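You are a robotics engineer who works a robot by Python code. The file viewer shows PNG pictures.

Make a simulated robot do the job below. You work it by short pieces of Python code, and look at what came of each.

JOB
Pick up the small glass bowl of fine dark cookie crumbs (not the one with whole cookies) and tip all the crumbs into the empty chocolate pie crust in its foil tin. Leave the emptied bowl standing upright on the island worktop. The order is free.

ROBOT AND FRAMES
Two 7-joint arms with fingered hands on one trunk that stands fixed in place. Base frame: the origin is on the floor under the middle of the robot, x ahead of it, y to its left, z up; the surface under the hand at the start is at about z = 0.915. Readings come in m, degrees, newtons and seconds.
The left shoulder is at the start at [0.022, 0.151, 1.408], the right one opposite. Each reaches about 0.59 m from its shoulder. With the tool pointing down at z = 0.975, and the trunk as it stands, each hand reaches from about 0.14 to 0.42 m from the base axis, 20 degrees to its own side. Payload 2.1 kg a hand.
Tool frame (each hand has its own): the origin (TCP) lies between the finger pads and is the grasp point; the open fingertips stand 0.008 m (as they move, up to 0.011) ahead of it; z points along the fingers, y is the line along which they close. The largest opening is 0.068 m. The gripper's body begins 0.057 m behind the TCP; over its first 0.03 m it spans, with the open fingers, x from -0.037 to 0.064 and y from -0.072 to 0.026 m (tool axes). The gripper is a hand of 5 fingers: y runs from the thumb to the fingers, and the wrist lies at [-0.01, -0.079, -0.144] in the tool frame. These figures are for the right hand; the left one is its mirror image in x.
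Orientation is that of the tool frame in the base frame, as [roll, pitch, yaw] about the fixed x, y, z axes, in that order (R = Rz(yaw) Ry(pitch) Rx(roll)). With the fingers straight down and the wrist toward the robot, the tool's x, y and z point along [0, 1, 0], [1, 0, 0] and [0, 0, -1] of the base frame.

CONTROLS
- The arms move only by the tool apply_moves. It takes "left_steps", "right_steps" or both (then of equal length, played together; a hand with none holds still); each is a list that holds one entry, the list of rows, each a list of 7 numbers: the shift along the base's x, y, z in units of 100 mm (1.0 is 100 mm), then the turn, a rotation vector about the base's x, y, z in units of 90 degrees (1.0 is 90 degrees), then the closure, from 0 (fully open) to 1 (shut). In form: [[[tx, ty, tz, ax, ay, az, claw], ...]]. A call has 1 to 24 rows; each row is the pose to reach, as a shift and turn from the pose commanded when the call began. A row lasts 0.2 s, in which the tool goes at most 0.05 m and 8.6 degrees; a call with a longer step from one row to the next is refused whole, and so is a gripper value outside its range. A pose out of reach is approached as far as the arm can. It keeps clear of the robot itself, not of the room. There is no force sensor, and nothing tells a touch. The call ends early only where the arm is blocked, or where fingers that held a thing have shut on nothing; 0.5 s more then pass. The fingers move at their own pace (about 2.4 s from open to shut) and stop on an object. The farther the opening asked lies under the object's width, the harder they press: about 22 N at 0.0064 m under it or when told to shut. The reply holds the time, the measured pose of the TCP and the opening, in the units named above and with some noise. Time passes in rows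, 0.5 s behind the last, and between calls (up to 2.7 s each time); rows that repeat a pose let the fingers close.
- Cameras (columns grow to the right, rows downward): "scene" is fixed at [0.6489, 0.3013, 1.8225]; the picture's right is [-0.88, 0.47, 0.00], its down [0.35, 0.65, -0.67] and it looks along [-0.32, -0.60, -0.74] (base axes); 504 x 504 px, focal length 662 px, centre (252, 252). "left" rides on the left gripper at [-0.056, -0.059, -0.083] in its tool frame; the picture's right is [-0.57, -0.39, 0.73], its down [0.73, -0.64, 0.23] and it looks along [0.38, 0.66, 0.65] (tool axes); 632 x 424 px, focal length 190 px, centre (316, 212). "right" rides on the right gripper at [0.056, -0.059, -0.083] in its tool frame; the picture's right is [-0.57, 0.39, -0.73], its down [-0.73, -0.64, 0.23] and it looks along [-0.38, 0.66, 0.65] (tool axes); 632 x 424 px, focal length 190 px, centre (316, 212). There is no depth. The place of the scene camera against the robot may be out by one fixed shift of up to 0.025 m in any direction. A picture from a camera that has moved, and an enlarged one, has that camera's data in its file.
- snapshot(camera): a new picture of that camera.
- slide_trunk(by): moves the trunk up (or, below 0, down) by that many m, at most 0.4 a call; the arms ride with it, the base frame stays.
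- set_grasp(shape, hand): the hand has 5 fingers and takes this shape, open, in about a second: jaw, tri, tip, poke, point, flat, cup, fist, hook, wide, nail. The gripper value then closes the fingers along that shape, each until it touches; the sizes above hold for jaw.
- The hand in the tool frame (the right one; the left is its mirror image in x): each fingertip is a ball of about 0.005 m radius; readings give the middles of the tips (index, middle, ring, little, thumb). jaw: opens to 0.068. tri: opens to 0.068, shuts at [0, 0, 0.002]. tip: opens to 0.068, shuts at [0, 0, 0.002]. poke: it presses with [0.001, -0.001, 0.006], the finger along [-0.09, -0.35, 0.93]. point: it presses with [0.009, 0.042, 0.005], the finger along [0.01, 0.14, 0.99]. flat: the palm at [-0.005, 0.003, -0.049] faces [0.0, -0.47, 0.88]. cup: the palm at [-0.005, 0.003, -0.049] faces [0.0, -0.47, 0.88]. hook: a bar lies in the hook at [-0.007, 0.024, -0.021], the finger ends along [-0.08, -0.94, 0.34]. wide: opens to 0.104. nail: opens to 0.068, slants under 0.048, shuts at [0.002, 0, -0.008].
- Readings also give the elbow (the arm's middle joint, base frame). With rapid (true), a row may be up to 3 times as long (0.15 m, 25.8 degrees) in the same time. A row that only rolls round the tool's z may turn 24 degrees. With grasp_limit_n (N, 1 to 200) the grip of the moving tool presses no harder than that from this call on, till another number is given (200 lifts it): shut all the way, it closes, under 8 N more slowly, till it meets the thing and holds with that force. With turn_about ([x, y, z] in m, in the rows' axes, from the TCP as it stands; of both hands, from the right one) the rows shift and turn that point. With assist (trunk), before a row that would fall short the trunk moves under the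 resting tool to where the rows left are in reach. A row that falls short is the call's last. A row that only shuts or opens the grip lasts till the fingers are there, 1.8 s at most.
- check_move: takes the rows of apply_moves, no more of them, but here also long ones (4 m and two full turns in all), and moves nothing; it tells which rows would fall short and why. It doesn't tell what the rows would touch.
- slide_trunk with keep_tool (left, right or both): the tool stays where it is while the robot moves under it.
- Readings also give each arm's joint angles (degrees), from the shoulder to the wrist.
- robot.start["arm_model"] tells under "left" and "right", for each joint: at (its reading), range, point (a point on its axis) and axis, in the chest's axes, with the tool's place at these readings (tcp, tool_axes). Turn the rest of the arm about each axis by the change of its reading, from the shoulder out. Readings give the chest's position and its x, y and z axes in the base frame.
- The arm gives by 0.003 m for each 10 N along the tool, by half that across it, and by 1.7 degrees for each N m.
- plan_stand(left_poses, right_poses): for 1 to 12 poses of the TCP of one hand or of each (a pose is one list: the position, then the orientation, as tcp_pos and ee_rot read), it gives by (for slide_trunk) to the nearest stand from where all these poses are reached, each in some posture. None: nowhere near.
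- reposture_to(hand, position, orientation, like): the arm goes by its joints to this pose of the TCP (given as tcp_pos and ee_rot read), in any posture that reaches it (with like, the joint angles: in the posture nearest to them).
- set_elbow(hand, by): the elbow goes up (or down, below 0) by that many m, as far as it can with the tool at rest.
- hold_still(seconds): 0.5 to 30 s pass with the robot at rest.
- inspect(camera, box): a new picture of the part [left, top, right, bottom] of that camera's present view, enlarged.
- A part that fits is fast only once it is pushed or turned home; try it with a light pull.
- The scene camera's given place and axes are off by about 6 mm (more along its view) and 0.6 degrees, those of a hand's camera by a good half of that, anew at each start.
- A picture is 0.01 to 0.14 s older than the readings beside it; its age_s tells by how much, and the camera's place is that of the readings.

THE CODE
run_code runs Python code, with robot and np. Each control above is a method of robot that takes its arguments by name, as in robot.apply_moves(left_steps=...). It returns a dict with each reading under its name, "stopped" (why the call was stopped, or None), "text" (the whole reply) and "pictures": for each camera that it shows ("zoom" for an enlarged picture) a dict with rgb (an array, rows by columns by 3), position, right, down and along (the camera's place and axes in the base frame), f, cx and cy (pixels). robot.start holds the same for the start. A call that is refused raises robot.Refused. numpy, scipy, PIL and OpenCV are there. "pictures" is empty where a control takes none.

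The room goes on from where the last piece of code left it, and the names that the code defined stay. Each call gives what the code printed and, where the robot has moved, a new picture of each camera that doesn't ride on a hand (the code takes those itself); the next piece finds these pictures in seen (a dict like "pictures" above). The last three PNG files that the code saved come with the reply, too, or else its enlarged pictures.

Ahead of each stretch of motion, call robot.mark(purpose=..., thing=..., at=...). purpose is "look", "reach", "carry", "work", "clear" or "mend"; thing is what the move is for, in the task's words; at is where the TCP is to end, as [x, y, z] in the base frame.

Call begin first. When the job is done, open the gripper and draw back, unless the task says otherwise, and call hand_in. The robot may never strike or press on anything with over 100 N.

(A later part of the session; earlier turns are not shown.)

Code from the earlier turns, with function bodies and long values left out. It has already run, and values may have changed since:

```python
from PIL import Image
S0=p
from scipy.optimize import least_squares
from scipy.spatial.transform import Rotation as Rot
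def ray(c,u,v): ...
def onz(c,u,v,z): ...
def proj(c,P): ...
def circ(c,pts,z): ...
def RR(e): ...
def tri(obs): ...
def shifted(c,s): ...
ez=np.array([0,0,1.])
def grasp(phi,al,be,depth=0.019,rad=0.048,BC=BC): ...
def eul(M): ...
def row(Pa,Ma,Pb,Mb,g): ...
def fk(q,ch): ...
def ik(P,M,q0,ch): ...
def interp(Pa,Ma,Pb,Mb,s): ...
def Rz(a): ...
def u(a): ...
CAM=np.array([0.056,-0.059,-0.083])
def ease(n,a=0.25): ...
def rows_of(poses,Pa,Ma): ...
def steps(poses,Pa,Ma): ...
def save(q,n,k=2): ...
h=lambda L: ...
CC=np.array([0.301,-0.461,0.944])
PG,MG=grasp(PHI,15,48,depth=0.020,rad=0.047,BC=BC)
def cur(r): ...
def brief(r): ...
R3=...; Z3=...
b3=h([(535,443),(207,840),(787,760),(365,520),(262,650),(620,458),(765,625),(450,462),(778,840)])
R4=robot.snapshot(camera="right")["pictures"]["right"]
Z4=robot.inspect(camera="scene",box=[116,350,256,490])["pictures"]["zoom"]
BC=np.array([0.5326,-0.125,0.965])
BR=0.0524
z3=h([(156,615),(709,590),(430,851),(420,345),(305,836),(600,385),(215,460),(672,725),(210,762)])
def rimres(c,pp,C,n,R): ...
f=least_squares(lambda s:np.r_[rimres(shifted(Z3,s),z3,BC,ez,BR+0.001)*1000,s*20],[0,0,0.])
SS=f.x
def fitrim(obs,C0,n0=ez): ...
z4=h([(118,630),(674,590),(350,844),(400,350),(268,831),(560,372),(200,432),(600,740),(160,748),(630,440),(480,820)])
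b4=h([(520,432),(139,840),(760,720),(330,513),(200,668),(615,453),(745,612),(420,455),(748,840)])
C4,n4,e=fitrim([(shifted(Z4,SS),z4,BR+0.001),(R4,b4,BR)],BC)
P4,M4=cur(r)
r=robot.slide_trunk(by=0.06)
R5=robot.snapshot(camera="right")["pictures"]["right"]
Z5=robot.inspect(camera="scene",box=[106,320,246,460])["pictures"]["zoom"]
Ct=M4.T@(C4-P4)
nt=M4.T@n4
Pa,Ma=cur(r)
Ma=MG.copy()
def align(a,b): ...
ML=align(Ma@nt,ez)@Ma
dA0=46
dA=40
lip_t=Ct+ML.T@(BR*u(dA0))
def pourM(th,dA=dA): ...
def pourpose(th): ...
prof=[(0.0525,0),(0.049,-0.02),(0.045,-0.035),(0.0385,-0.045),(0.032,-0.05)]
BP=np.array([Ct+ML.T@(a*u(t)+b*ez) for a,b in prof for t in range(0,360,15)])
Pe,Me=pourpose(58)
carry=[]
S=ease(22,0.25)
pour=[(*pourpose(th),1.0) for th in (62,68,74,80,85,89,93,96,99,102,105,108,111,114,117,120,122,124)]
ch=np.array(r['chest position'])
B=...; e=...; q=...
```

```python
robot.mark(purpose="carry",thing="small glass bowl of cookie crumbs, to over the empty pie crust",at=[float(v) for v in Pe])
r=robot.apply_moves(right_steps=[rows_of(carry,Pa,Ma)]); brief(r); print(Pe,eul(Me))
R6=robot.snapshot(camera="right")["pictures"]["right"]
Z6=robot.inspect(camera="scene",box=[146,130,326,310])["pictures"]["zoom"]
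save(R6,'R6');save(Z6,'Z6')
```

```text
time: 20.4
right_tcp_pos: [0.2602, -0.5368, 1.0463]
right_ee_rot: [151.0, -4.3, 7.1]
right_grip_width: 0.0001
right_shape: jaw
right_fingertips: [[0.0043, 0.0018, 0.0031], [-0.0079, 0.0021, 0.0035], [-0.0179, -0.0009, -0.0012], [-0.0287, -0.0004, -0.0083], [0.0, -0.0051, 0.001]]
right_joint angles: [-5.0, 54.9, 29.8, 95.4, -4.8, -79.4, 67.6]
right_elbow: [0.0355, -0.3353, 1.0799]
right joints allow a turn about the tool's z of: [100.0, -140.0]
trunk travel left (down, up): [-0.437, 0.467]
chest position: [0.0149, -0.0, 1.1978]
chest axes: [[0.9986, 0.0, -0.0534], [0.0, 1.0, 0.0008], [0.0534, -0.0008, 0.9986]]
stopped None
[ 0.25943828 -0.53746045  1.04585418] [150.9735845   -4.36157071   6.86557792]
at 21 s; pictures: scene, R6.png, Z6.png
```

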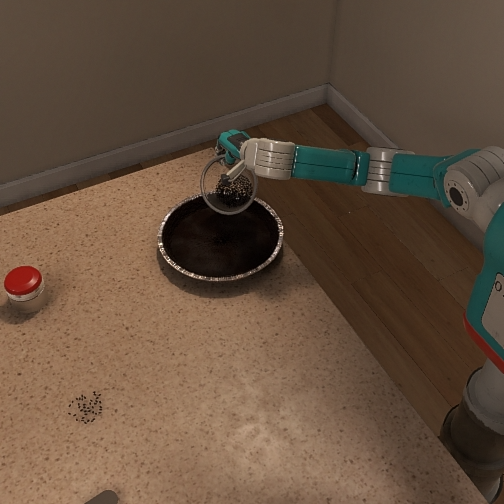

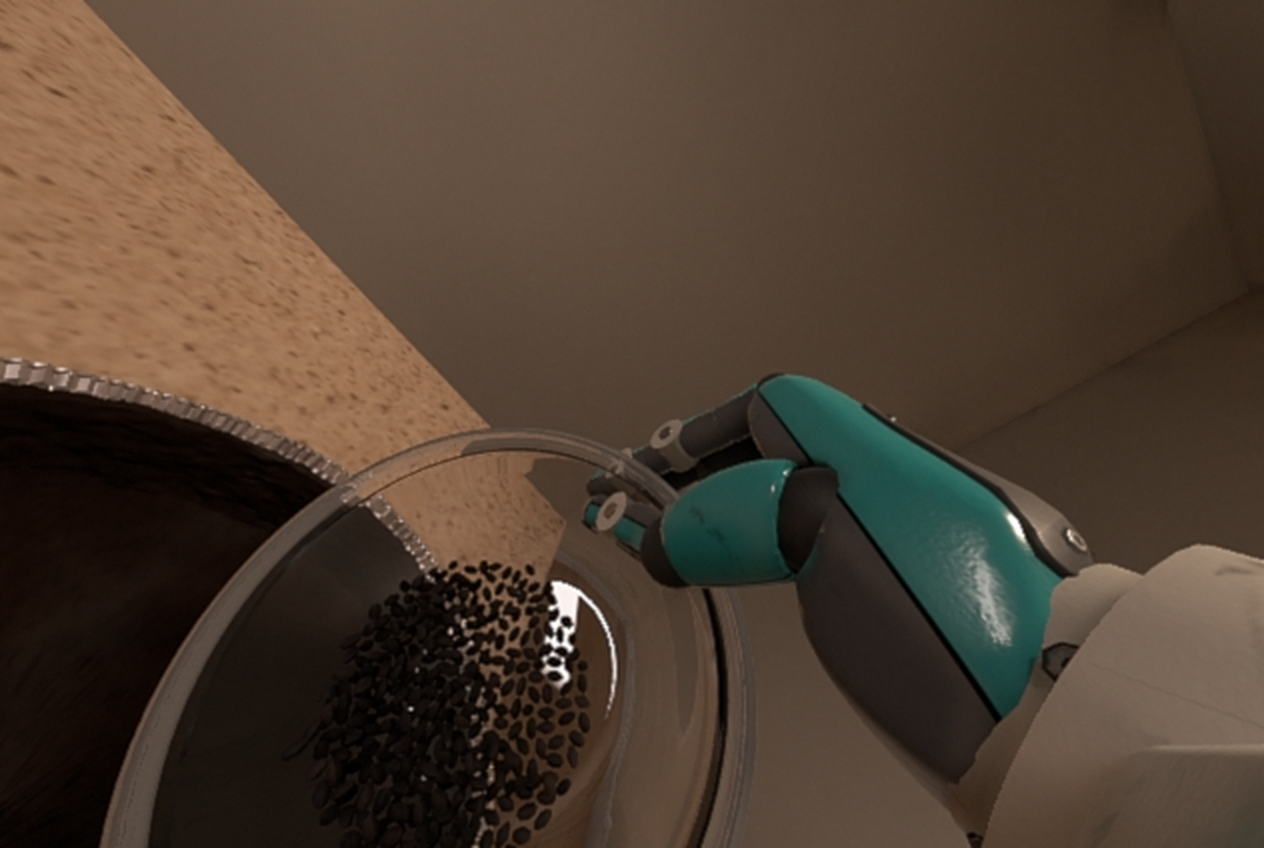

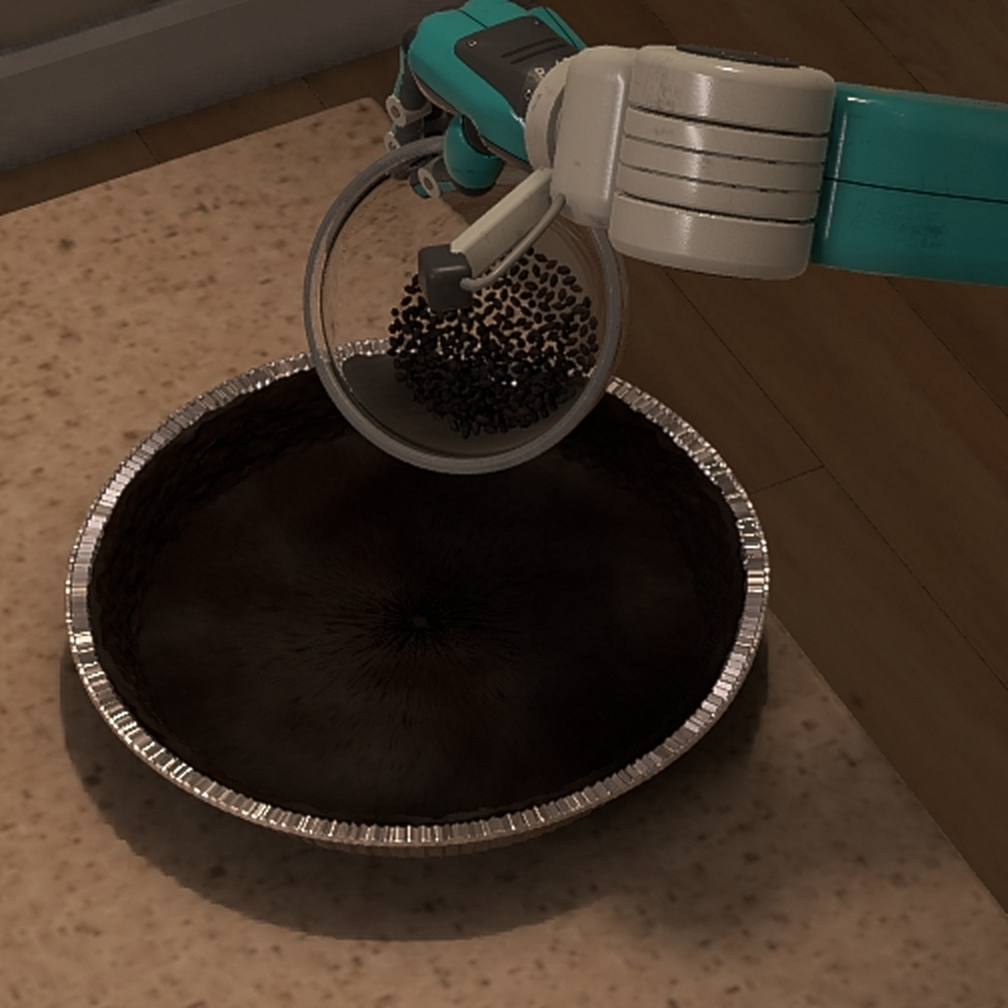

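```python
z6=h([(304,300),(470,474),(350,187),(345,415),(580,428),(627,320),(410,145),(400,458)])
b6=h([(510,427),(102,840),(756,720),(310,506),(165,675),(610,450),(742,612),(420,445),(742,840),(230,580)])
P6,M6=cur(r)
C6,n6,e=fitrim([(shifted(Z6,SS),z6,BR+0.001),(R6,b6,BR)],P6+M6@Ct,M6@nt)
print(C6,P6+M6@Ct,n6,M6@nt,e,np.degrees(np.arccos(n6@M6@nt)))
dn=-ez+n6*n6[2];dn/=np.linalg.norm(dn);lip6=C6+BR*dn;print('lip',lip6)
def pourpose(th):
    z=np.interp(th,[58,80,105,118,135],[0.982,0.963,0.958,0.964,0.992])
    M=pourM(th);return np.r_[CC[:2],z]-0.015*u(dA)-M@lip_t,M
TH=(61,66,72,78,83,88,92,96,99,102,105,108,111,114,117,120,122,124,125)
pour=[(*pourpose(th),1.0) for th in TH]
rows=rows_of(pour,Pe,Me)
c=robot.check_move(right_steps=[rows]);print(c['text'])
if 'would fall short' not in c['text'] and np.linalg.norm(lip6-(Pe+Me@lip_t))<0.012:
    robot.mark(purpose="work",thing="tip the cookie crumbs into the empty chocolate pie crust",at=[float(v) for v in pour[-1][0]])
    r=robot.apply_moves(right_steps=[rows]); brief(r)
    R7=robot.snapshot(camera="right")["pictures"]["right"]
    Z7=robot.inspect(camera="scene",box=[136,130,316,310])["pictures"]["zoom"]
    save(R7,'R7');save(Z7,'Z7')
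```

```text
[ 0.26793533 -0.48647058  1.02687185] [ 0.26877627 -0.48778812  1.02733974] [0.57343544 0.57641372 0.58216752] [0.64798262 0.54761949 0.52936889] 0.35460827272890966 5.489972663902139
lip [ 0.28945009 -0.46484408  0.98426704]
every row is in reach
right fingertips at the last pose, as now bent (base frame): [[0.338, -0.478, 1.059], [0.331, -0.476, 1.068], [0.324, -0.469, 1.074], [0.32, -0.461, 1.082], [0.332, -0.472, 1.058]]
time: 24.8
right_tcp_pos: [0.3365, -0.4724, 1.0626]
right_ee_rot: [103.3, 47.7, -13.4]
right_grip_width: 0.0001
right_shape: jaw
right_fingertips: [[0.0043, 0.0018, 0.0031], [-0.0074, 0.0001, 0.0014], [-0.0164, -0.0037, -0.0002], [-0.0287, -0.0004, -0.0083], [0.0006, -0.006, 0.0013]]
right_joint angles: [33.8, 47.6, -30.9, 70.0, -51.6, -91.2, 45.0]
right_elbow: [0.1293, -0.3036, 1.0739]
right joints allow a turn about the tool's z of: [30.0, -130.0]
trunk travel left (down, up): [-0.437, 0.467]
chest position: [0.016, -0.0005, 1.1983]
chest axes: [[0.9985, 0.0, -0.0542], [0.0, 1.0, 0.0004], [0.0542, -0.0004, 0.9985]]
stopped None
at 25 s; pictures: scene, R7.png, Z7.png
```

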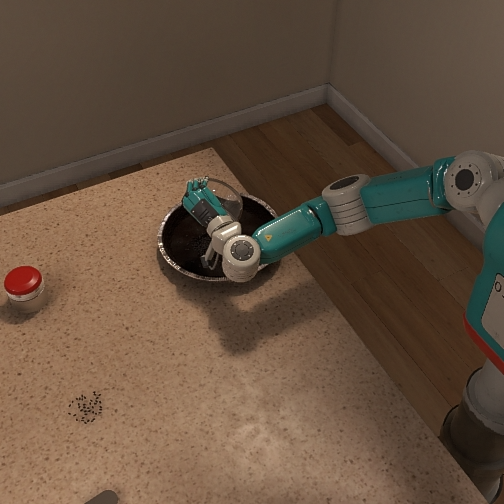

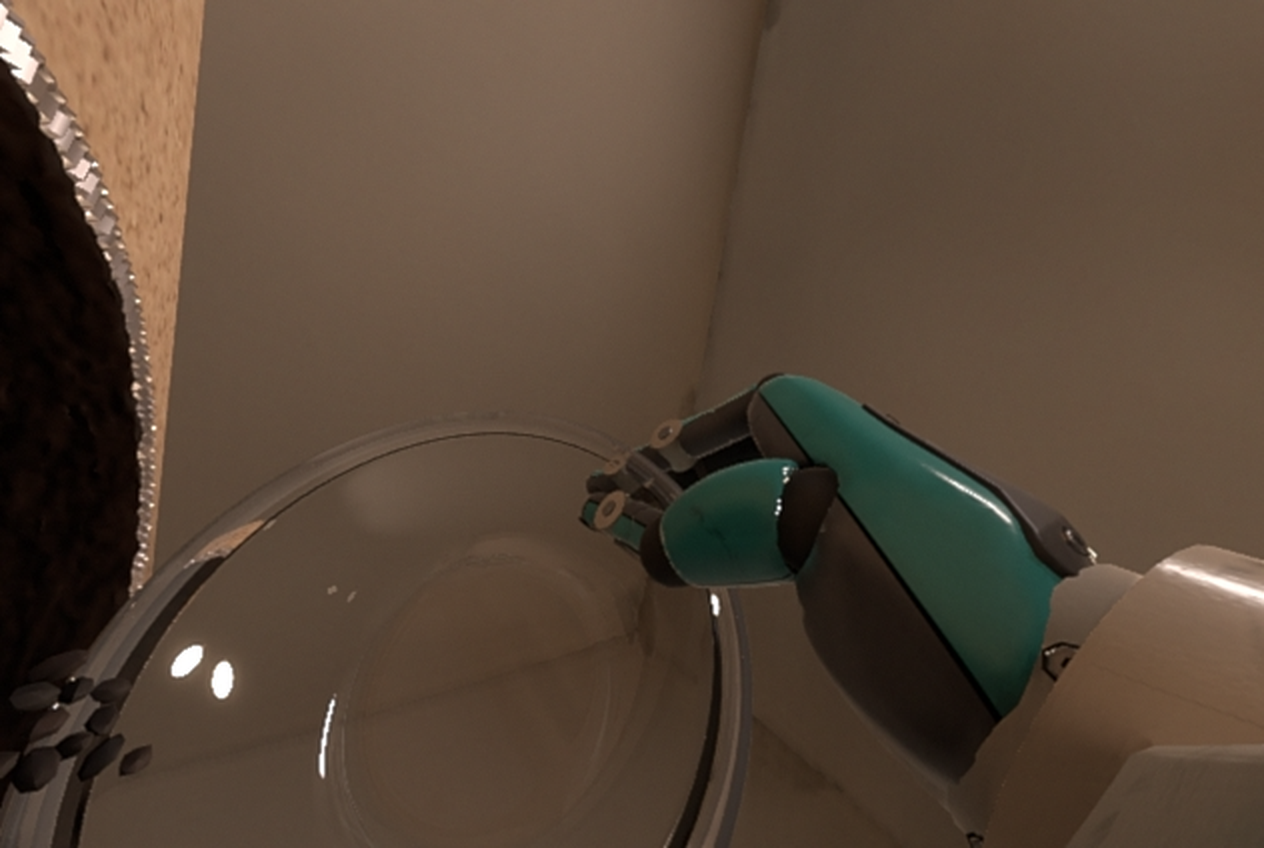

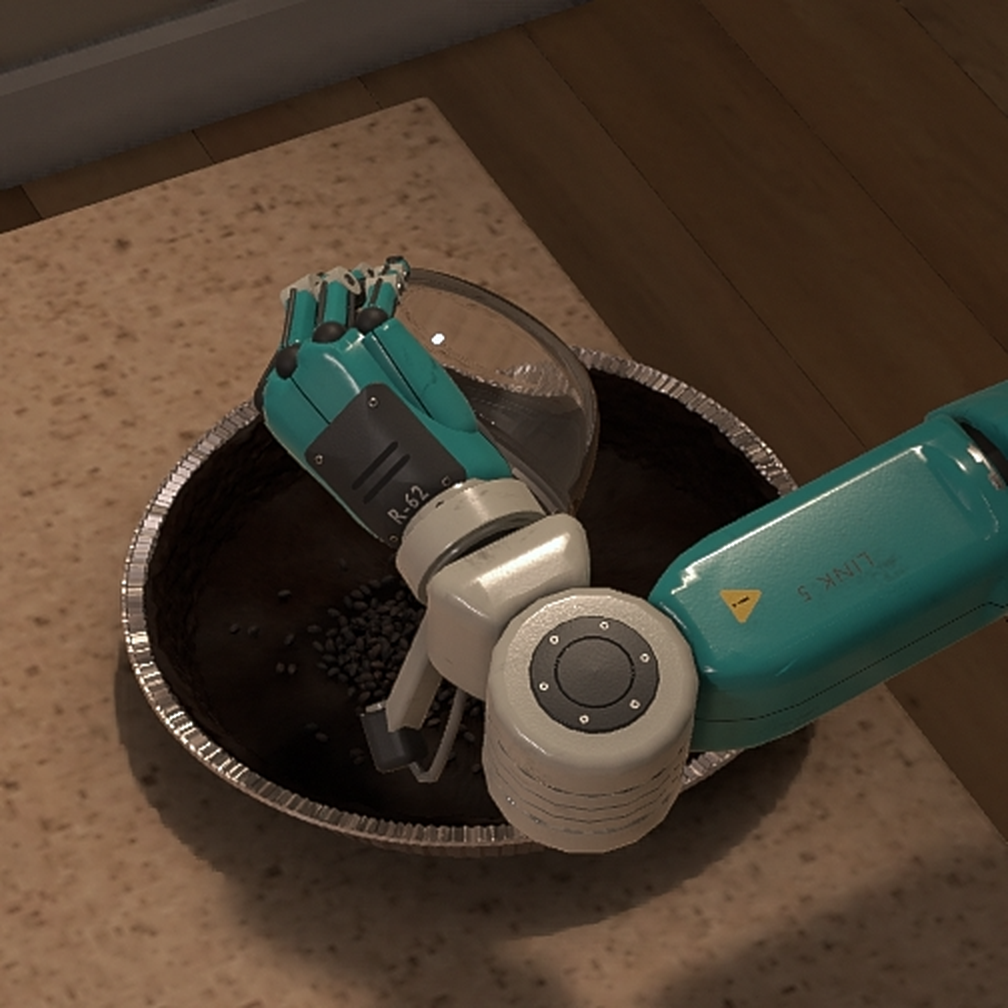

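```python
R8=robot.snapshot(camera="right")["pictures"]["right"]
ZR8=robot.inspect(camera="right",box=[0,274,220,424])["pictures"]["zoom"]
def saveb(q,n,g=0.6,k=2):
    im=Image.fromarray((255*(q['rgb']/255.)**g).astype(np.uint8)); im.resize((im.width*k,im.height*k),Image.LANCZOS).save(n+'.png')
saveb(R8,'R8');saveb(ZR8,'ZR8')
```

```text
at 25 s; pictures: R8.png, ZR8.png
```

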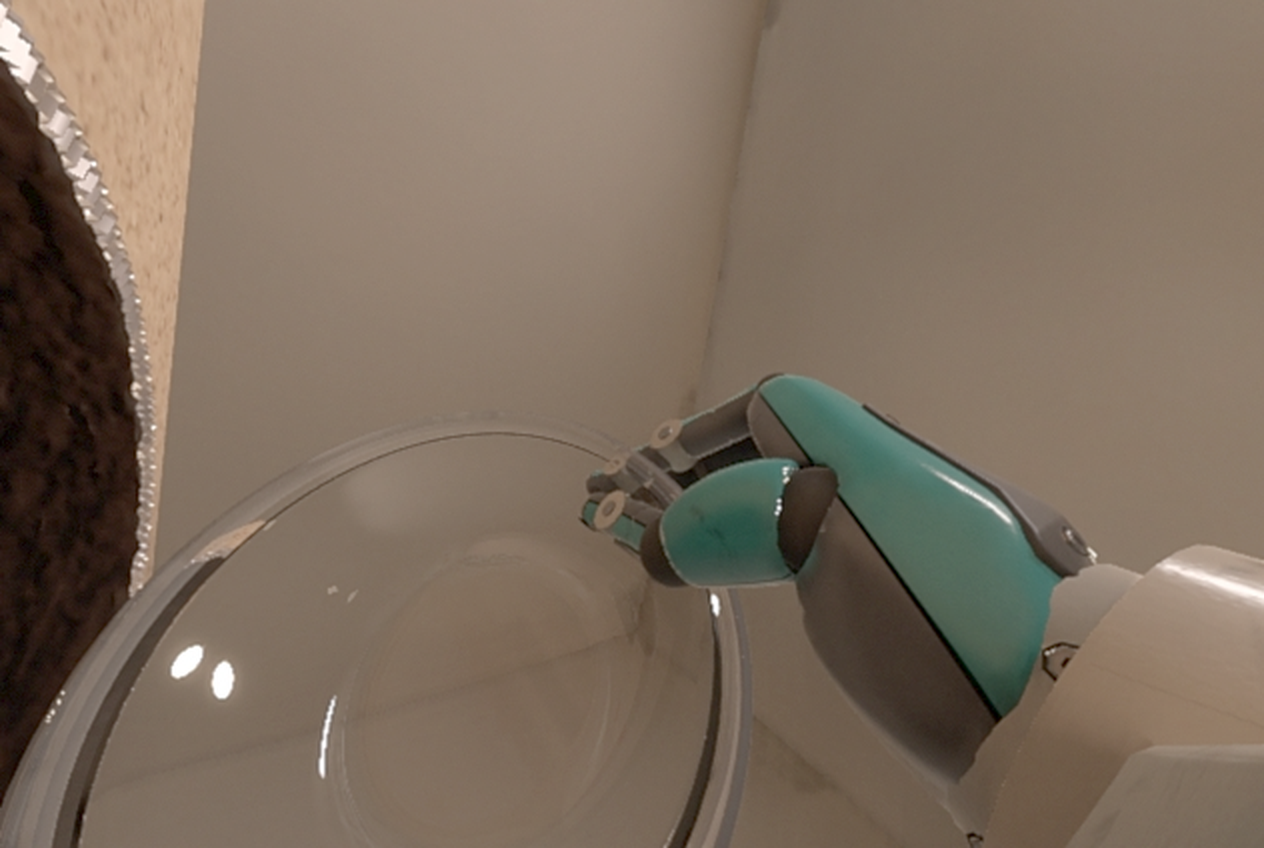

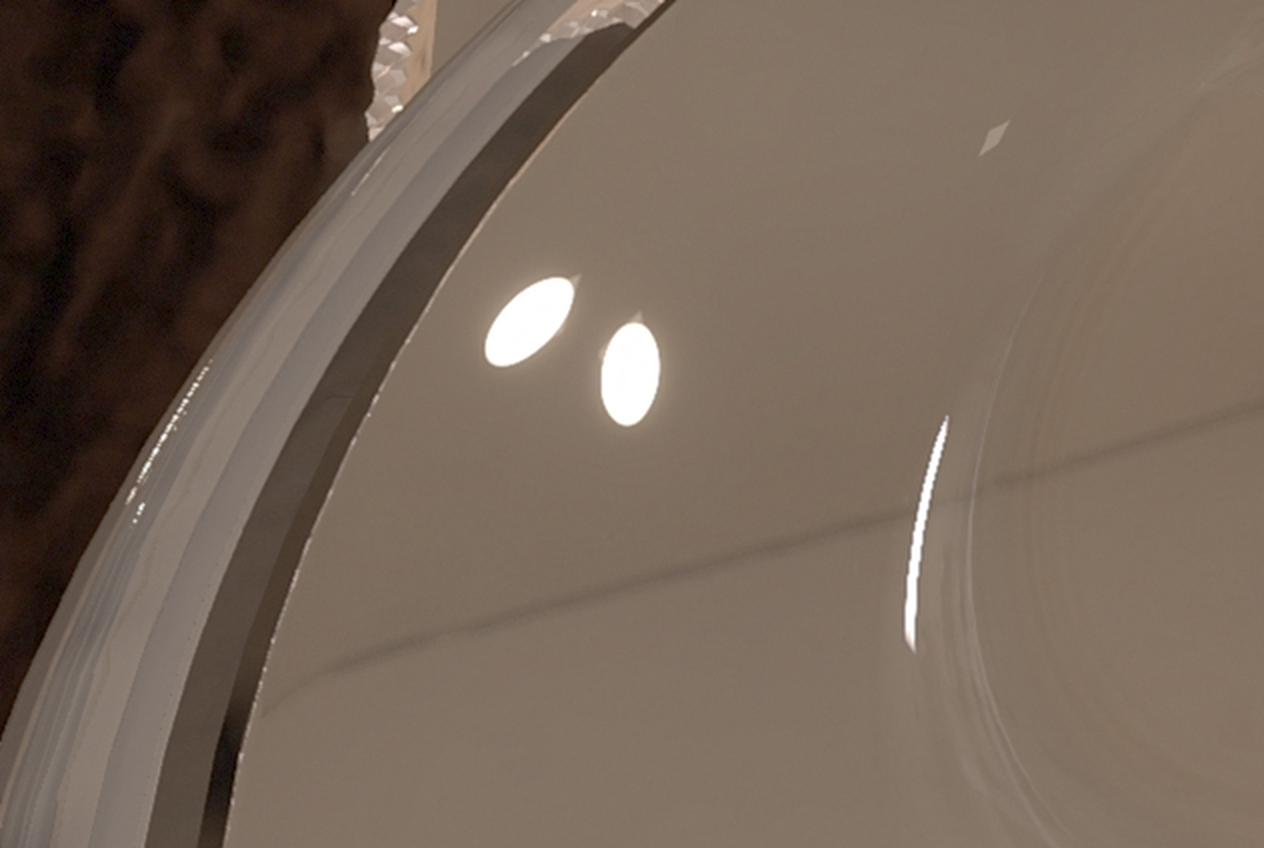

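```python
b8=h([(490,409),(0,815),(751,720),(300,463),(130,600),(600,430),(738,612),(400,422),(735,840),(200,535),(60,692)])
P8,M8=cur(r)
C8,n8,e=fitrim([(R8,b8,BR)],P8+M8@Ct,M8@nt)
print(C8,n8,e,'tilt',np.degrees(np.arccos(n8[2])),'slip',np.degrees(np.arccos(n8@M8@nt)))
print(M8.T@(C8-P8),M8.T@n8)
dn=-ez+n8*n8[2];dn/=np.linalg.norm(dn);lip8=C8+BR*dn;print('lip',lip8,proj(R8,C8+0.049*dn)*2)
sd=np.cross(n8,dn)
for a in (-30,-20,-10,10,20,30): print(a,proj(R8,C8+0.049*(dn*np.cos(np.radians(a))+sd*np.sin(np.radians(a))))*2)
```

```text
[ 0.32025256 -0.4494265   1.01372969] [ 0.72420971  0.53571642 -0.43419835] 0.2097242185205891 tilt 115.73429480440723 slip 9.551144710253014
[ 0.0219258  -0.05149177 -0.00692277] [ 0.71172443 -0.02515296 -0.70200831]
lip [ 0.30196116 -0.46295712  0.96652686] [[ 45.53653666 776.48226087]]
-30 [[172.69713755 579.86845169]]
-20 [[127.04405956 634.34566241]]
-10 [[ 83.68357194 699.75660887]]
10 [[ 16.78750685 863.65789107]]
20 [[  2.87863313 958.26689354]]
30 [[   9.92641044 1054.21201069]]
at 25 s; pictures: none, as the robot has not moved
```

```python
Pa,Ma,_=pour[-1]
Pb=Pa+np.array([0.0,0.005,-0.002]);Mb=pourM(62)
poses=[(*interp(Pa,Ma,Pb,Mb,s),1.0) for s in ease(11,0.25)]
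print(steps(poses,Pa,Ma))
rows=rows_of(poses,Pa,Ma)
c=robot.check_move(right_steps=[rows]);print(c['text'])
if 'would fall short' not in c['text']:
    robot.mark(purpose="carry",thing="emptied glass bowl, back to the island worktop",at=[0.50,-0.187,0.943])
    r=robot.apply_moves(right_steps=[rows]); brief(r)
    R9=robot.snapshot(camera="right")["pictures"]["right"]
    Z9=robot.inspect(camera="scene",box=[126,140,306,320])["pictures"]["zoom"]
    saveb(R9,'R9');saveb(Z9,'Z9')
    P9,M9=cur(r);uu=proj(shifted(S0,SS),P9+M9@M8.T@(C8-P8))[0].astype(int)
    Z9b=robot.inspect(camera="scene",box=[int(uu[0]-42),int(uu[1]-42),int(uu[0]+42),int(uu[1]+42)])["pictures"]["zoom"];saveb(Z9b,'Z9b')
```

```text
[1.000e-03 7.615e+00]
every row is in reach
right fingertips at the last pose, as now bent (base frame): [[0.34, -0.471, 1.058], [0.328, -0.47, 1.057], [0.318, -0.467, 1.058], [0.307, -0.467, 1.065], [0.336, -0.464, 1.055]]
time: 28.1
right_tcp_pos: [0.3343, -0.4668, 1.0596]
right_ee_rot: [148.9, -1.2, 7.2]
right_grip_width: 0.0001
right_shape: jaw
right_fingertips: [[0.0043, 0.0018, 0.0031], [-0.0094, 0.0011, 0.0017], [-0.0175, -0.0034, -0.0007], [-0.0287, -0.0004, -0.0083], [-0.0004, -0.0054, 0.0016]]
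right_joint angles: [26.1, 46.7, 1.7, 92.0, -20.4, -93.1, 65.0]
right_elbow: [0.1115, -0.3103, 1.0688]
right joints allow a turn about the tool's z of: [80.0, -160.0]
trunk travel left (down, up): [-0.437, 0.467]
chest position: [0.0158, -0.0005, 1.1981]
chest axes: [[0.9985, 0.0, -0.0541], [0.0, 1.0, 0.0005], [0.0541, -0.0005, 0.9985]]
stopped None
at 28 s; pictures: scene, R9.png, Z9.png, Z9b.png
```

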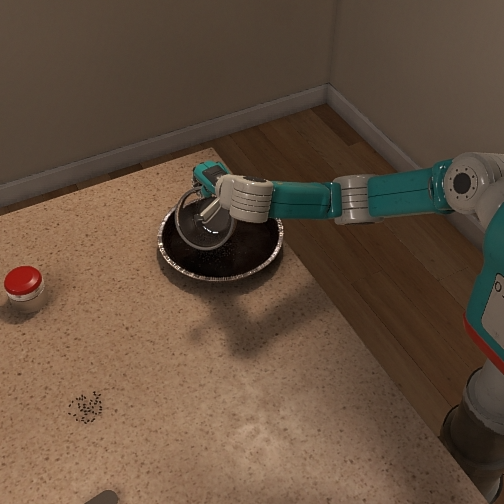

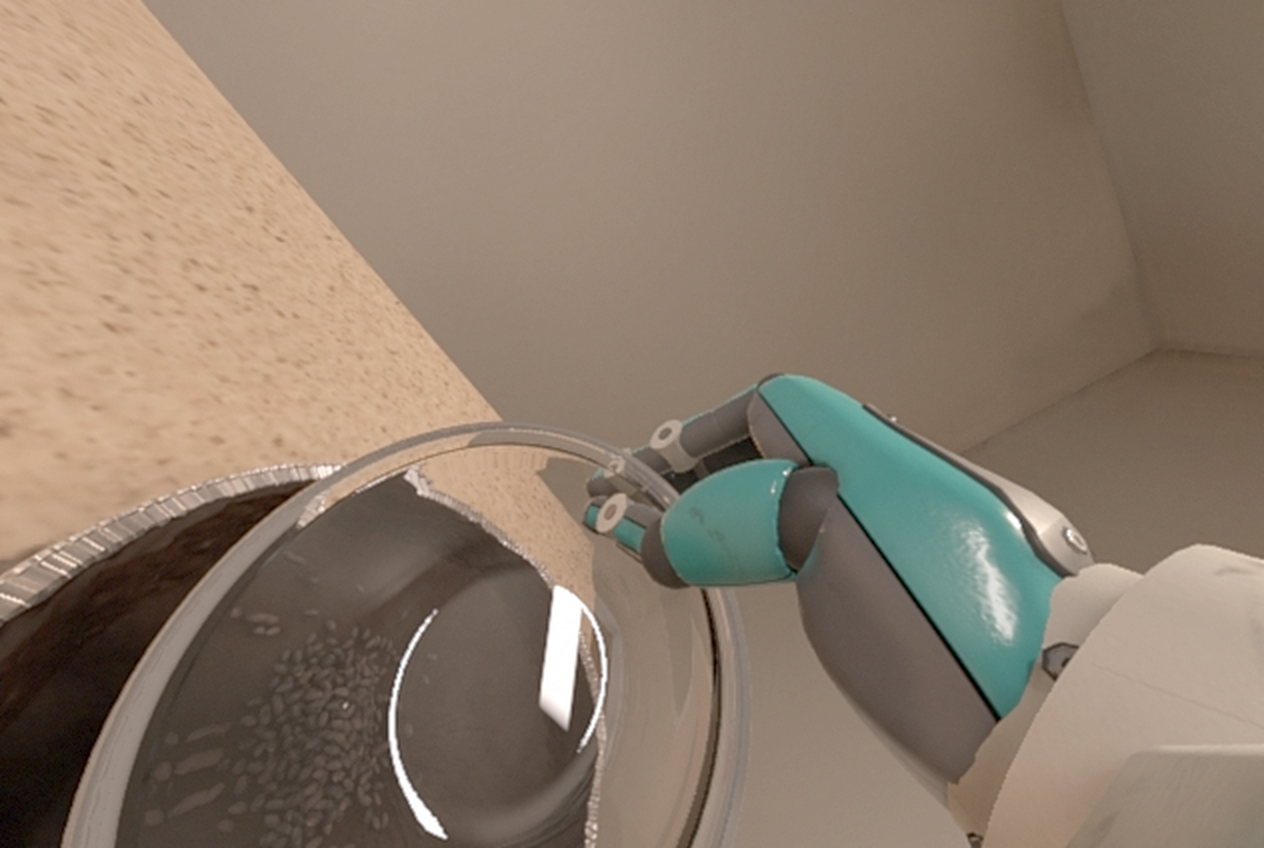

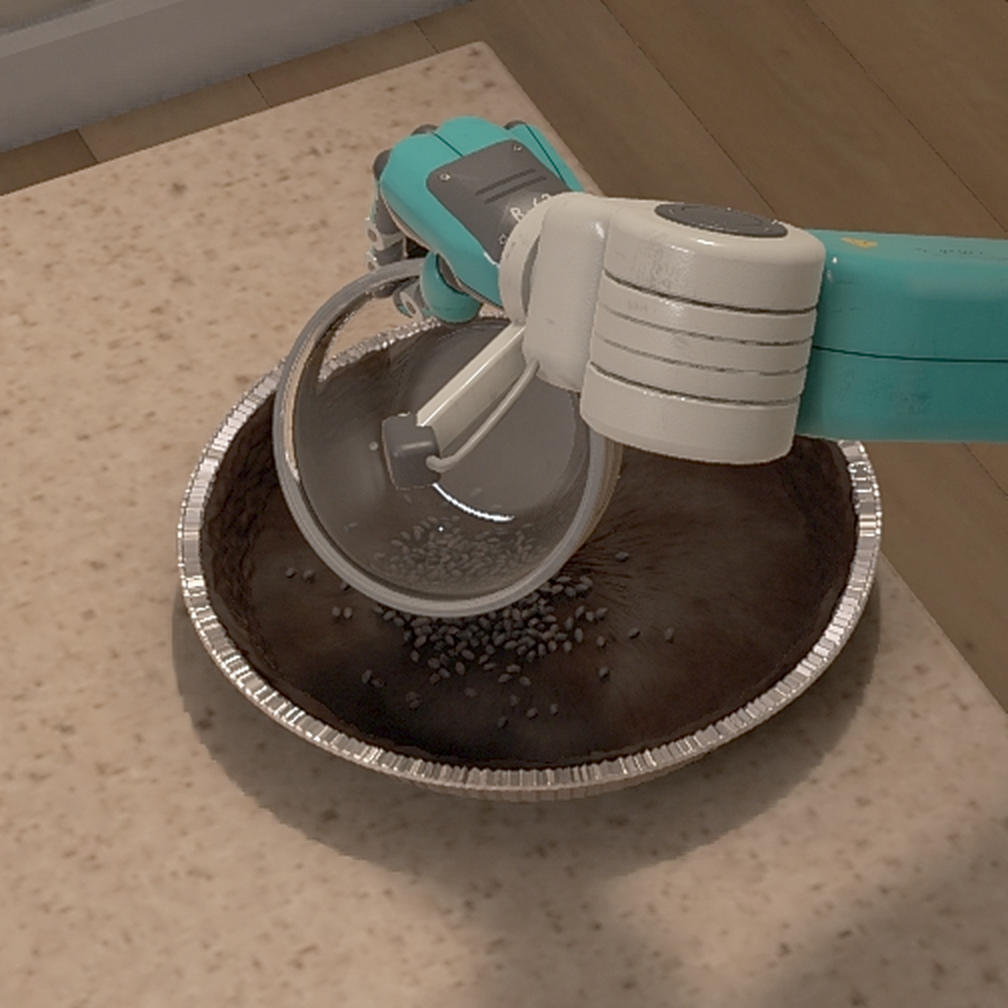

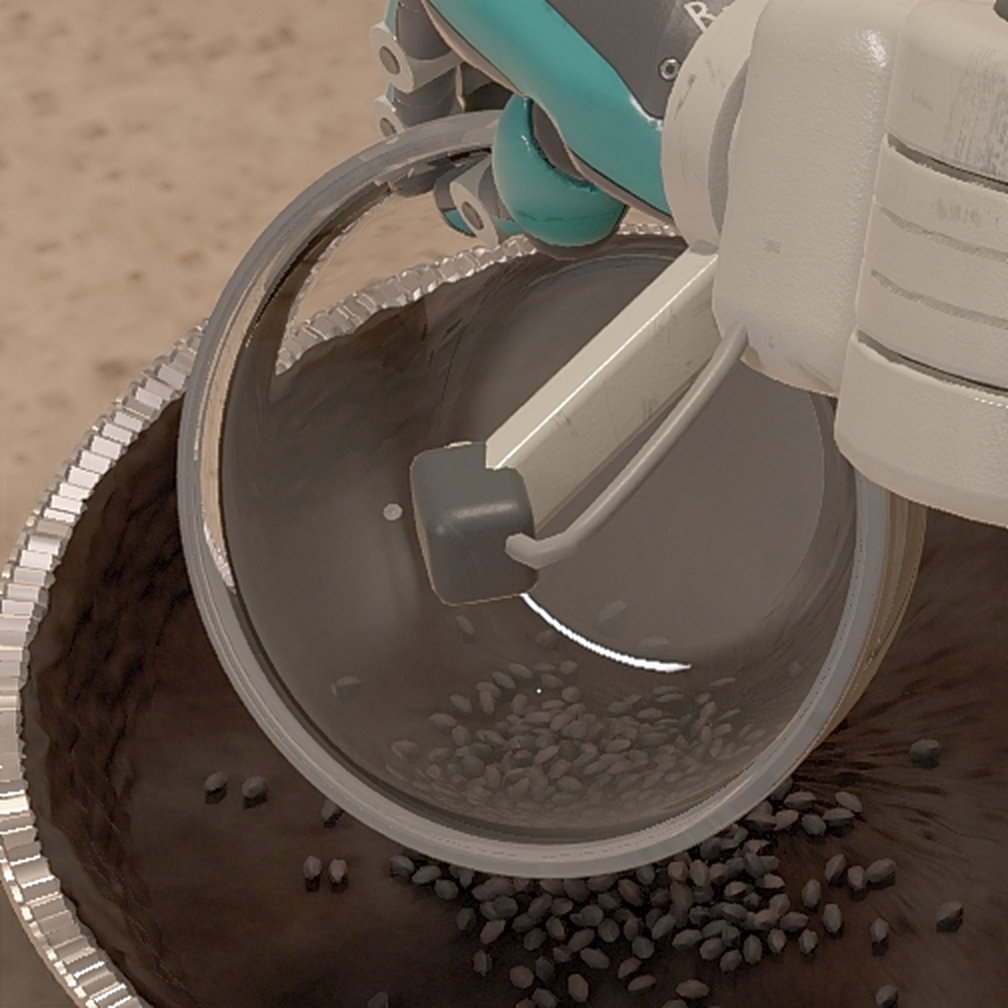

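```python
z9=h([(178,470),(560,878),(300,195),(310,785),(790,775),(891,540),(450,115),(215,305),(207,630),(430,855),(690,848),(862,660)])
b9=h([(505,422),(62,840),(749,720),(310,484),(130,672),(600,441),(737,612),(420,433),(733,840),(200,578)])
C9,n9,e=fitrim([(shifted(Z9b,SS),z9,BR+0.001),(R9,b9,BR)],P9+M9@Ct,M9@nt)
Ct9=M9.T@(C9-P9);nt9=M9.T@n9;print(Ct9,nt9,e)
Pa,Ma=Pb,Mb
MS=Rz(-4)@align(MG@nt9,ez)@MG
CS=np.array([0.505,-0.140,0.965]);PS=CS-MS@Ct9;PH=PS+ez*0.02
BP9=np.array([Ct9+MS.T@(a*u(t)+b*ez) for a,b in prof for t in range(0,360,15)])
poses=[]
for s in ease(18,0.25):
    P,_=interp(Pa,Ma,PH,MS,s);M=interp(Pa,Ma,PH,MS,1-(1-s)**1.4)[1]
    P[2]=Pa[2]+(PH[2]-Pa[2])*s**1.8
    poses.append((P,M,1.0))
print(steps(poses,Pa,Ma),[round(float((BP9@M.T+P)[:,2].min()),3) for P,M,g in poses])
rows=rows_of(poses,Pa,Ma)
c=robot.check_move(right_steps=[rows+[row(Pa,Ma,PS,MS,1)]]);print(c['text'])
if 'would fall short' not in c['text']:
    robot.mark(purpose="carry",thing="emptied glass bowl, back to the island worktop",at=[float(v) for v in PS])
    r=robot.apply_moves(right_steps=[rows]); brief(r);print(PH)
    R10=robot.snapshot(camera="right")["pictures"]["right"]
    Z10=robot.inspect(camera="scene",box=[116,335,256,475])["pictures"]["zoom"]
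    save(R10,'R10');save(Z10,'Z10')
```

```text
[ 0.01816801 -0.0498921  -0.00479731] [ 0.71033362 -0.07508147 -0.69984921] 0.2712429537497268
code21:12: RuntimeWarning: invalid value encountered in scalar power
  P,_=interp(Pa,Ma,PH,MS,s);M=interp(Pa,Ma,PH,MS,1-(1-s)**1.4)[1]
numpy/linalg/_linalg.py:2431: RuntimeWarning: invalid value encountered in det
  r = _umath_linalg.det(a, signature=signature)
Traceback (most recent call last):
  File "code21", line 15, in <module>
    print(steps(poses,Pa,Ma),[round(float((BP9@M.T+P)[:,2].min()),3) for P,M,g in poses])
          ~~~~~^^^^^^^^^^^^^
  File "code9", line 8, in steps
    o.append((np.linalg.norm(P-Pa),np.degrees(Rot.from_matrix(M@Ma.T).magnitude())));Pa,Ma=P,M
                                              ~~~~~~~~~~~~~~~^^^^^^^^
numpy.linalg.LinAlgError: SVD did not converge
at 28 s; pictures: none, as the robot has not moved
```

```python
poses=[]
for s in np.clip(ease(18,0.25),0,1):
    P,_=interp(Pa,Ma,PH,MS,s);M=interp(Pa,Ma,PH,MS,1-(1-s)**1.4)[1]
    P[2]=Pa[2]+(PH[2]-Pa[2])*s**1.8
    poses.append((P,M,1.0))
low=[round(float((BP9@M.T+P)[:,2].min()),3) for P,M,g in poses]
ok=all(not np.any((np.linalg.norm((B:=BP9@M.T+P)[:,:2]-CC[:2],axis=1)<0.135)&(B[:,2]<0.965)) for P,M,g in poses)
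print(steps(poses,Pa,Ma),low,ok)
rows=rows_of(poses,Pa,Ma)
c=robot.check_move(right_steps=[rows+[row(Pa,Ma,PS,MS,1)]]);print(c['text'])
if ok and 'would fall short' not in c['text']:
    robot.mark(purpose="carry",thing="emptied glass bowl, back to the island worktop",at=[float(v) for v in PS])
    r=robot.apply_moves(right_steps=[rows]); brief(r);print(PH)
    R10=robot.snapshot(camera="right")["pictures"]["right"]
    Z10=robot.inspect(camera="scene",box=[116,335,256,475])["pictures"]["zoom"]
    save(R10,'R10');save(Z10,'Z10')
```

```text
[0.026 5.292] [0.981, 0.981, 0.982, 0.983, 0.984, 0.984, 0.983, 0.981, 0.979, 0.975, 0.971, 0.966, 0.96, 0.952, 0.945, 0.94, 0.936, 0.935] True
every row is in reach
right fingertips at the last pose, as now bent (base frame): [[0.499, -0.19, 0.946], [0.49, -0.188, 0.937], [0.482, -0.183, 0.934], [0.469, -0.184, 0.931], [0.495, -0.181, 0.945]]
time: 32.8
right_tcp_pos: [0.4929, -0.1879, 0.9647]
right_ee_rot: [-173.5, -45.3, -7.0]
right_grip_width: 0.0001
right_shape: jaw
right_fingertips: [[0.0044, -0.0009, 0.0016], [-0.0087, 0.0019, 0.0029], [-0.018, 0.001, -0.0006], [-0.0287, -0.0004, -0.0083], [-0.0019, -0.0075, 0.0017]]
right_joint angles: [43.3, 9.1, -26.0, 68.2, -24.5, -80.0, 129.5]
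right_elbow: [0.1883, -0.1739, 1.0469]
right joints allow a turn about the tool's z of: [90.0, -360.0]
trunk travel left (down, up): [-0.437, 0.467]
chest position: [0.0173, 0.0015, 1.1977]
chest axes: [[0.9985, 0.0, -0.0546], [0.0, 1.0, -0.0009], [0.0546, 0.0009, 0.9985]]
stopped None
[ 0.4936144  -0.18808671  0.96499129]
at 33 s; pictures: scene, R10.png, Z10.png
```

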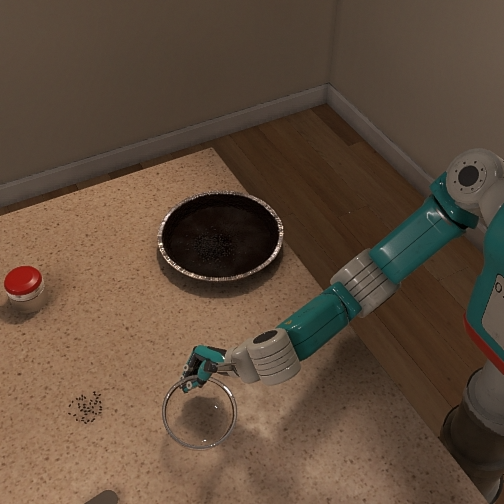

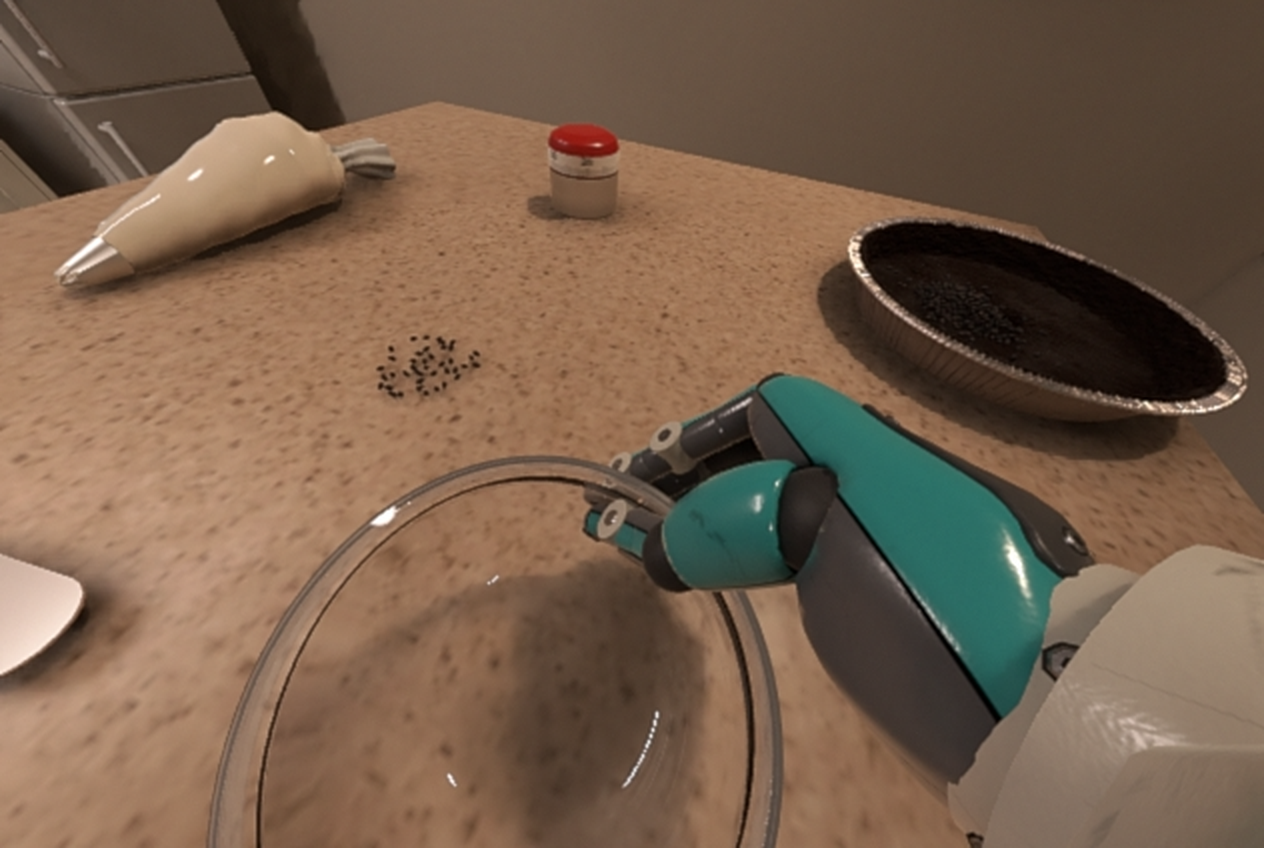

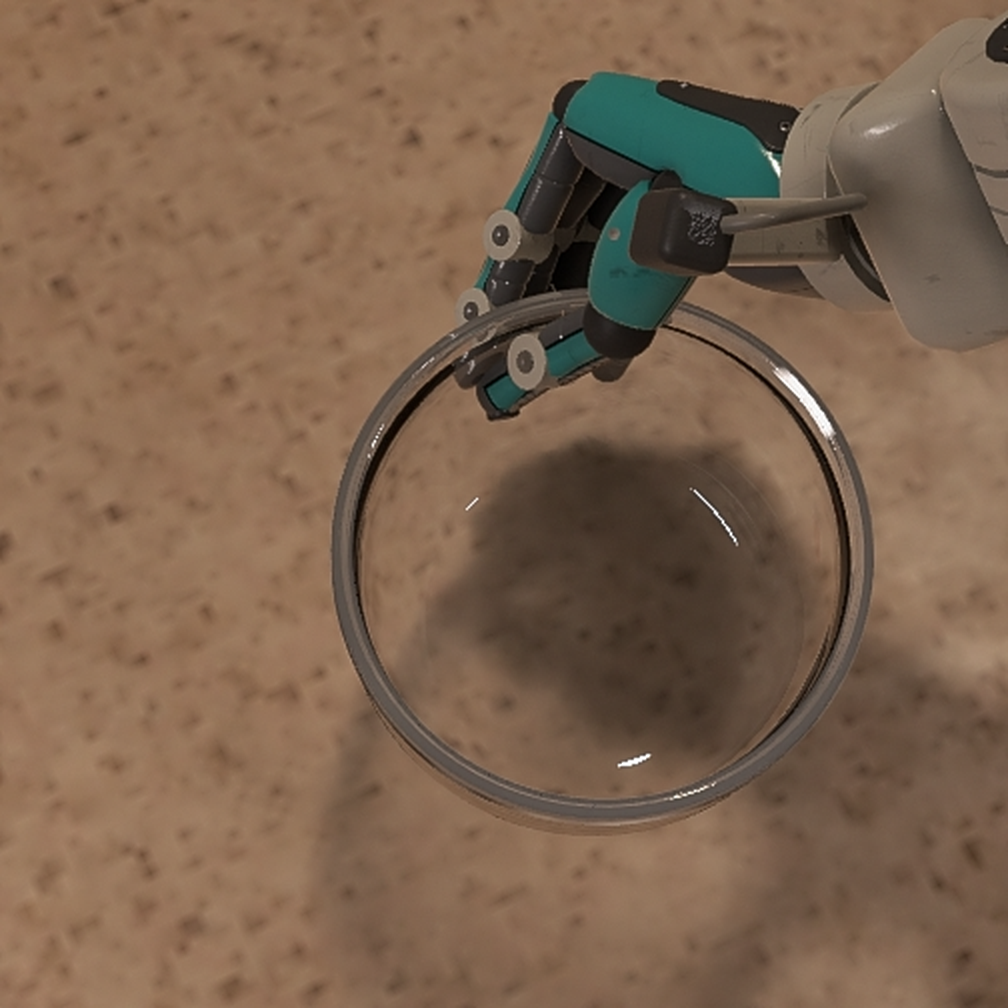

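```python
z10=h([(332,555),(875,565),(605,822),(580,289),(405,368),(790,365),(400,738),(800,743),(495,800),(715,800),(850,450),(352,455)])
b10=h([(530,455),(207,840),(782,760),(370,518),(262,652),(620,472),(760,622),(450,470),(774,840),(310,578)])
P10,M10=cur(r)
C10,n10,e=fitrim([(shifted(Z10,SS),z10,BR+0.001),(R10,b10,BR)],P10+M10@Ct,M10@nt)
print(C10,n10,e,np.degrees(np.arccos(n10[2])));print(fitrim([(R10,b10,BR)],C10,n10))
Ct10=M10.T@(C10-P10);nt10=M10.T@n10;print(Ct10,nt10)
MS2=align(MS@nt10,ez)@MS
PS2=np.r_[PH[:2],0.965-(MS2@Ct10)[2]];print(PS2,np.array(r['right_fingertips'])@MS2.T+PS2, PS2+MS2@Ct10)
print(fitrim([(R3,b3,BR)],BC,ez))
```

```text
[ 0.49150638 -0.13488518  0.97259757] [-0.07733325  0.2767484   0.95782561] 0.4038579260557019 16.699379509498687
(array([ 0.49178236, -0.13620892,  0.97273591]), array([-0.07079861,  0.23809416,  0.96865821]), np.float64(0.22888497442257522))
[ 9.60806264e-05 -5.33726893e-02 -5.12166099e-03] [ 0.6031081  -0.34871428 -0.71739736]
[ 0.4936144  -0.18808671  0.94265597] [[ 0.49802106 -0.18807983  0.94447565]
 [ 0.48888992 -0.18684237  0.93466592]
 [ 0.47966266 -0.18426243  0.93188175]
 [ 0.46664729 -0.18178343  0.93144065]
 [ 0.49375074 -0.18017034  0.94290584]] [ 0.4934485  -0.13934657  0.965     ]
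(array([ 0.53374684, -0.124318  ,  0.96569357]), array([0.04388105, 0.01468165, 0.99892888]), np.float64(0.2569319521212627))
at 33 s; pictures: none, as the robot has not moved
```

```python
nn=np.array([-0.077,0.262,0.962]);nn/=np.linalg.norm(nn);nt10=M10.T@nn
MS2=align(MS@nt10,ez)@MS
PS2=np.r_[PH[:2]+[0.008,0.002],0.9645-(MS2@Ct10)[2]]
poses=[]
for s,k in ((0.1,0.2),(0.3,0.55),(0.55,0.85),(0.78,1),(0.93,1),(1,1)):
    P,M=interp(PH,MS,PS2,MS2,k);P[2]=PH[2]+(PS2[2]-PH[2])*s;poses.append((P,M,1.0))
rows=rows_of(poses,PH,MS)
c=robot.check_move(right_steps=[rows]);print(c['text'])
if 'would fall short' not in c['text']:
    robot.mark(purpose="carry",thing="emptied glass bowl, set upright on the island worktop",at=[float(v) for v in PS2])
    r=robot.apply_moves(right_steps=[rows]); brief(r);print(PS2)
    R11=robot.snapshot(camera="right")["pictures"]["right"]
    Z11=robot.inspect(camera="scene",box=[116,335,256,475])["pictures"]["zoom"]
    save(R11,'R11')
    from PIL import ImageDraw
    im=Image.fromarray(Z11['rgb']).resize((1008,1008),Image.LANCZOS);d=ImageDraw.Draw(im)
    P11,M11=cur(r);Cx=P11+M11@Ct10;Cx[2]=0.965
    for a,b in proj(shifted(Z11,SS),np.array([Cx+(BR+0.001)*u(t) for t in range(0,360,15)]))*2: d.ellipse([a-2,b-2,a+2,b+2],fill='red')
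    im.save('Z11.png')
```

```text
every row is in reach
right fingertips at the last pose, as now bent (base frame): [[0.507, -0.185, 0.944], [0.498, -0.185, 0.935], [0.488, -0.182, 0.932], [0.476, -0.179, 0.932], [0.502, -0.178, 0.943]]
time: 34.4
right_tcp_pos: [0.5023, -0.1847, 0.9429]
right_ee_rot: [-155.3, -37.6, -19.1]
right_grip_width: 0.0001
right_shape: jaw
right_fingertips: [[0.0036, 0.0002, 0.0025], [-0.0072, 0.0012, 0.0017], [-0.0166, 0.0, -0.0011], [-0.0287, -0.0004, -0.0083], [0.0005, -0.0065, 0.0022]]
right_joint angles: [47.0, 7.6, -17.7, 58.6, -12.3, -74.2, 126.1]
right_elbow: [0.1976, -0.1713, 1.058]
right joints allow a turn about the tool's z of: [40.0, -150.0]
trunk travel left (down, up): [-0.437, 0.467]
chest position: [0.0174, 0.0015, 1.1977]
chest axes: [[0.9985, -0.0001, -0.0547], [0.0, 1.0, -0.0009], [0.0547, 0.0009, 0.9985]]
stopped None
[ 0.5016144  -0.18608671  0.94290553]
at 34 s; pictures: scene, R11.png, Z11.png
```

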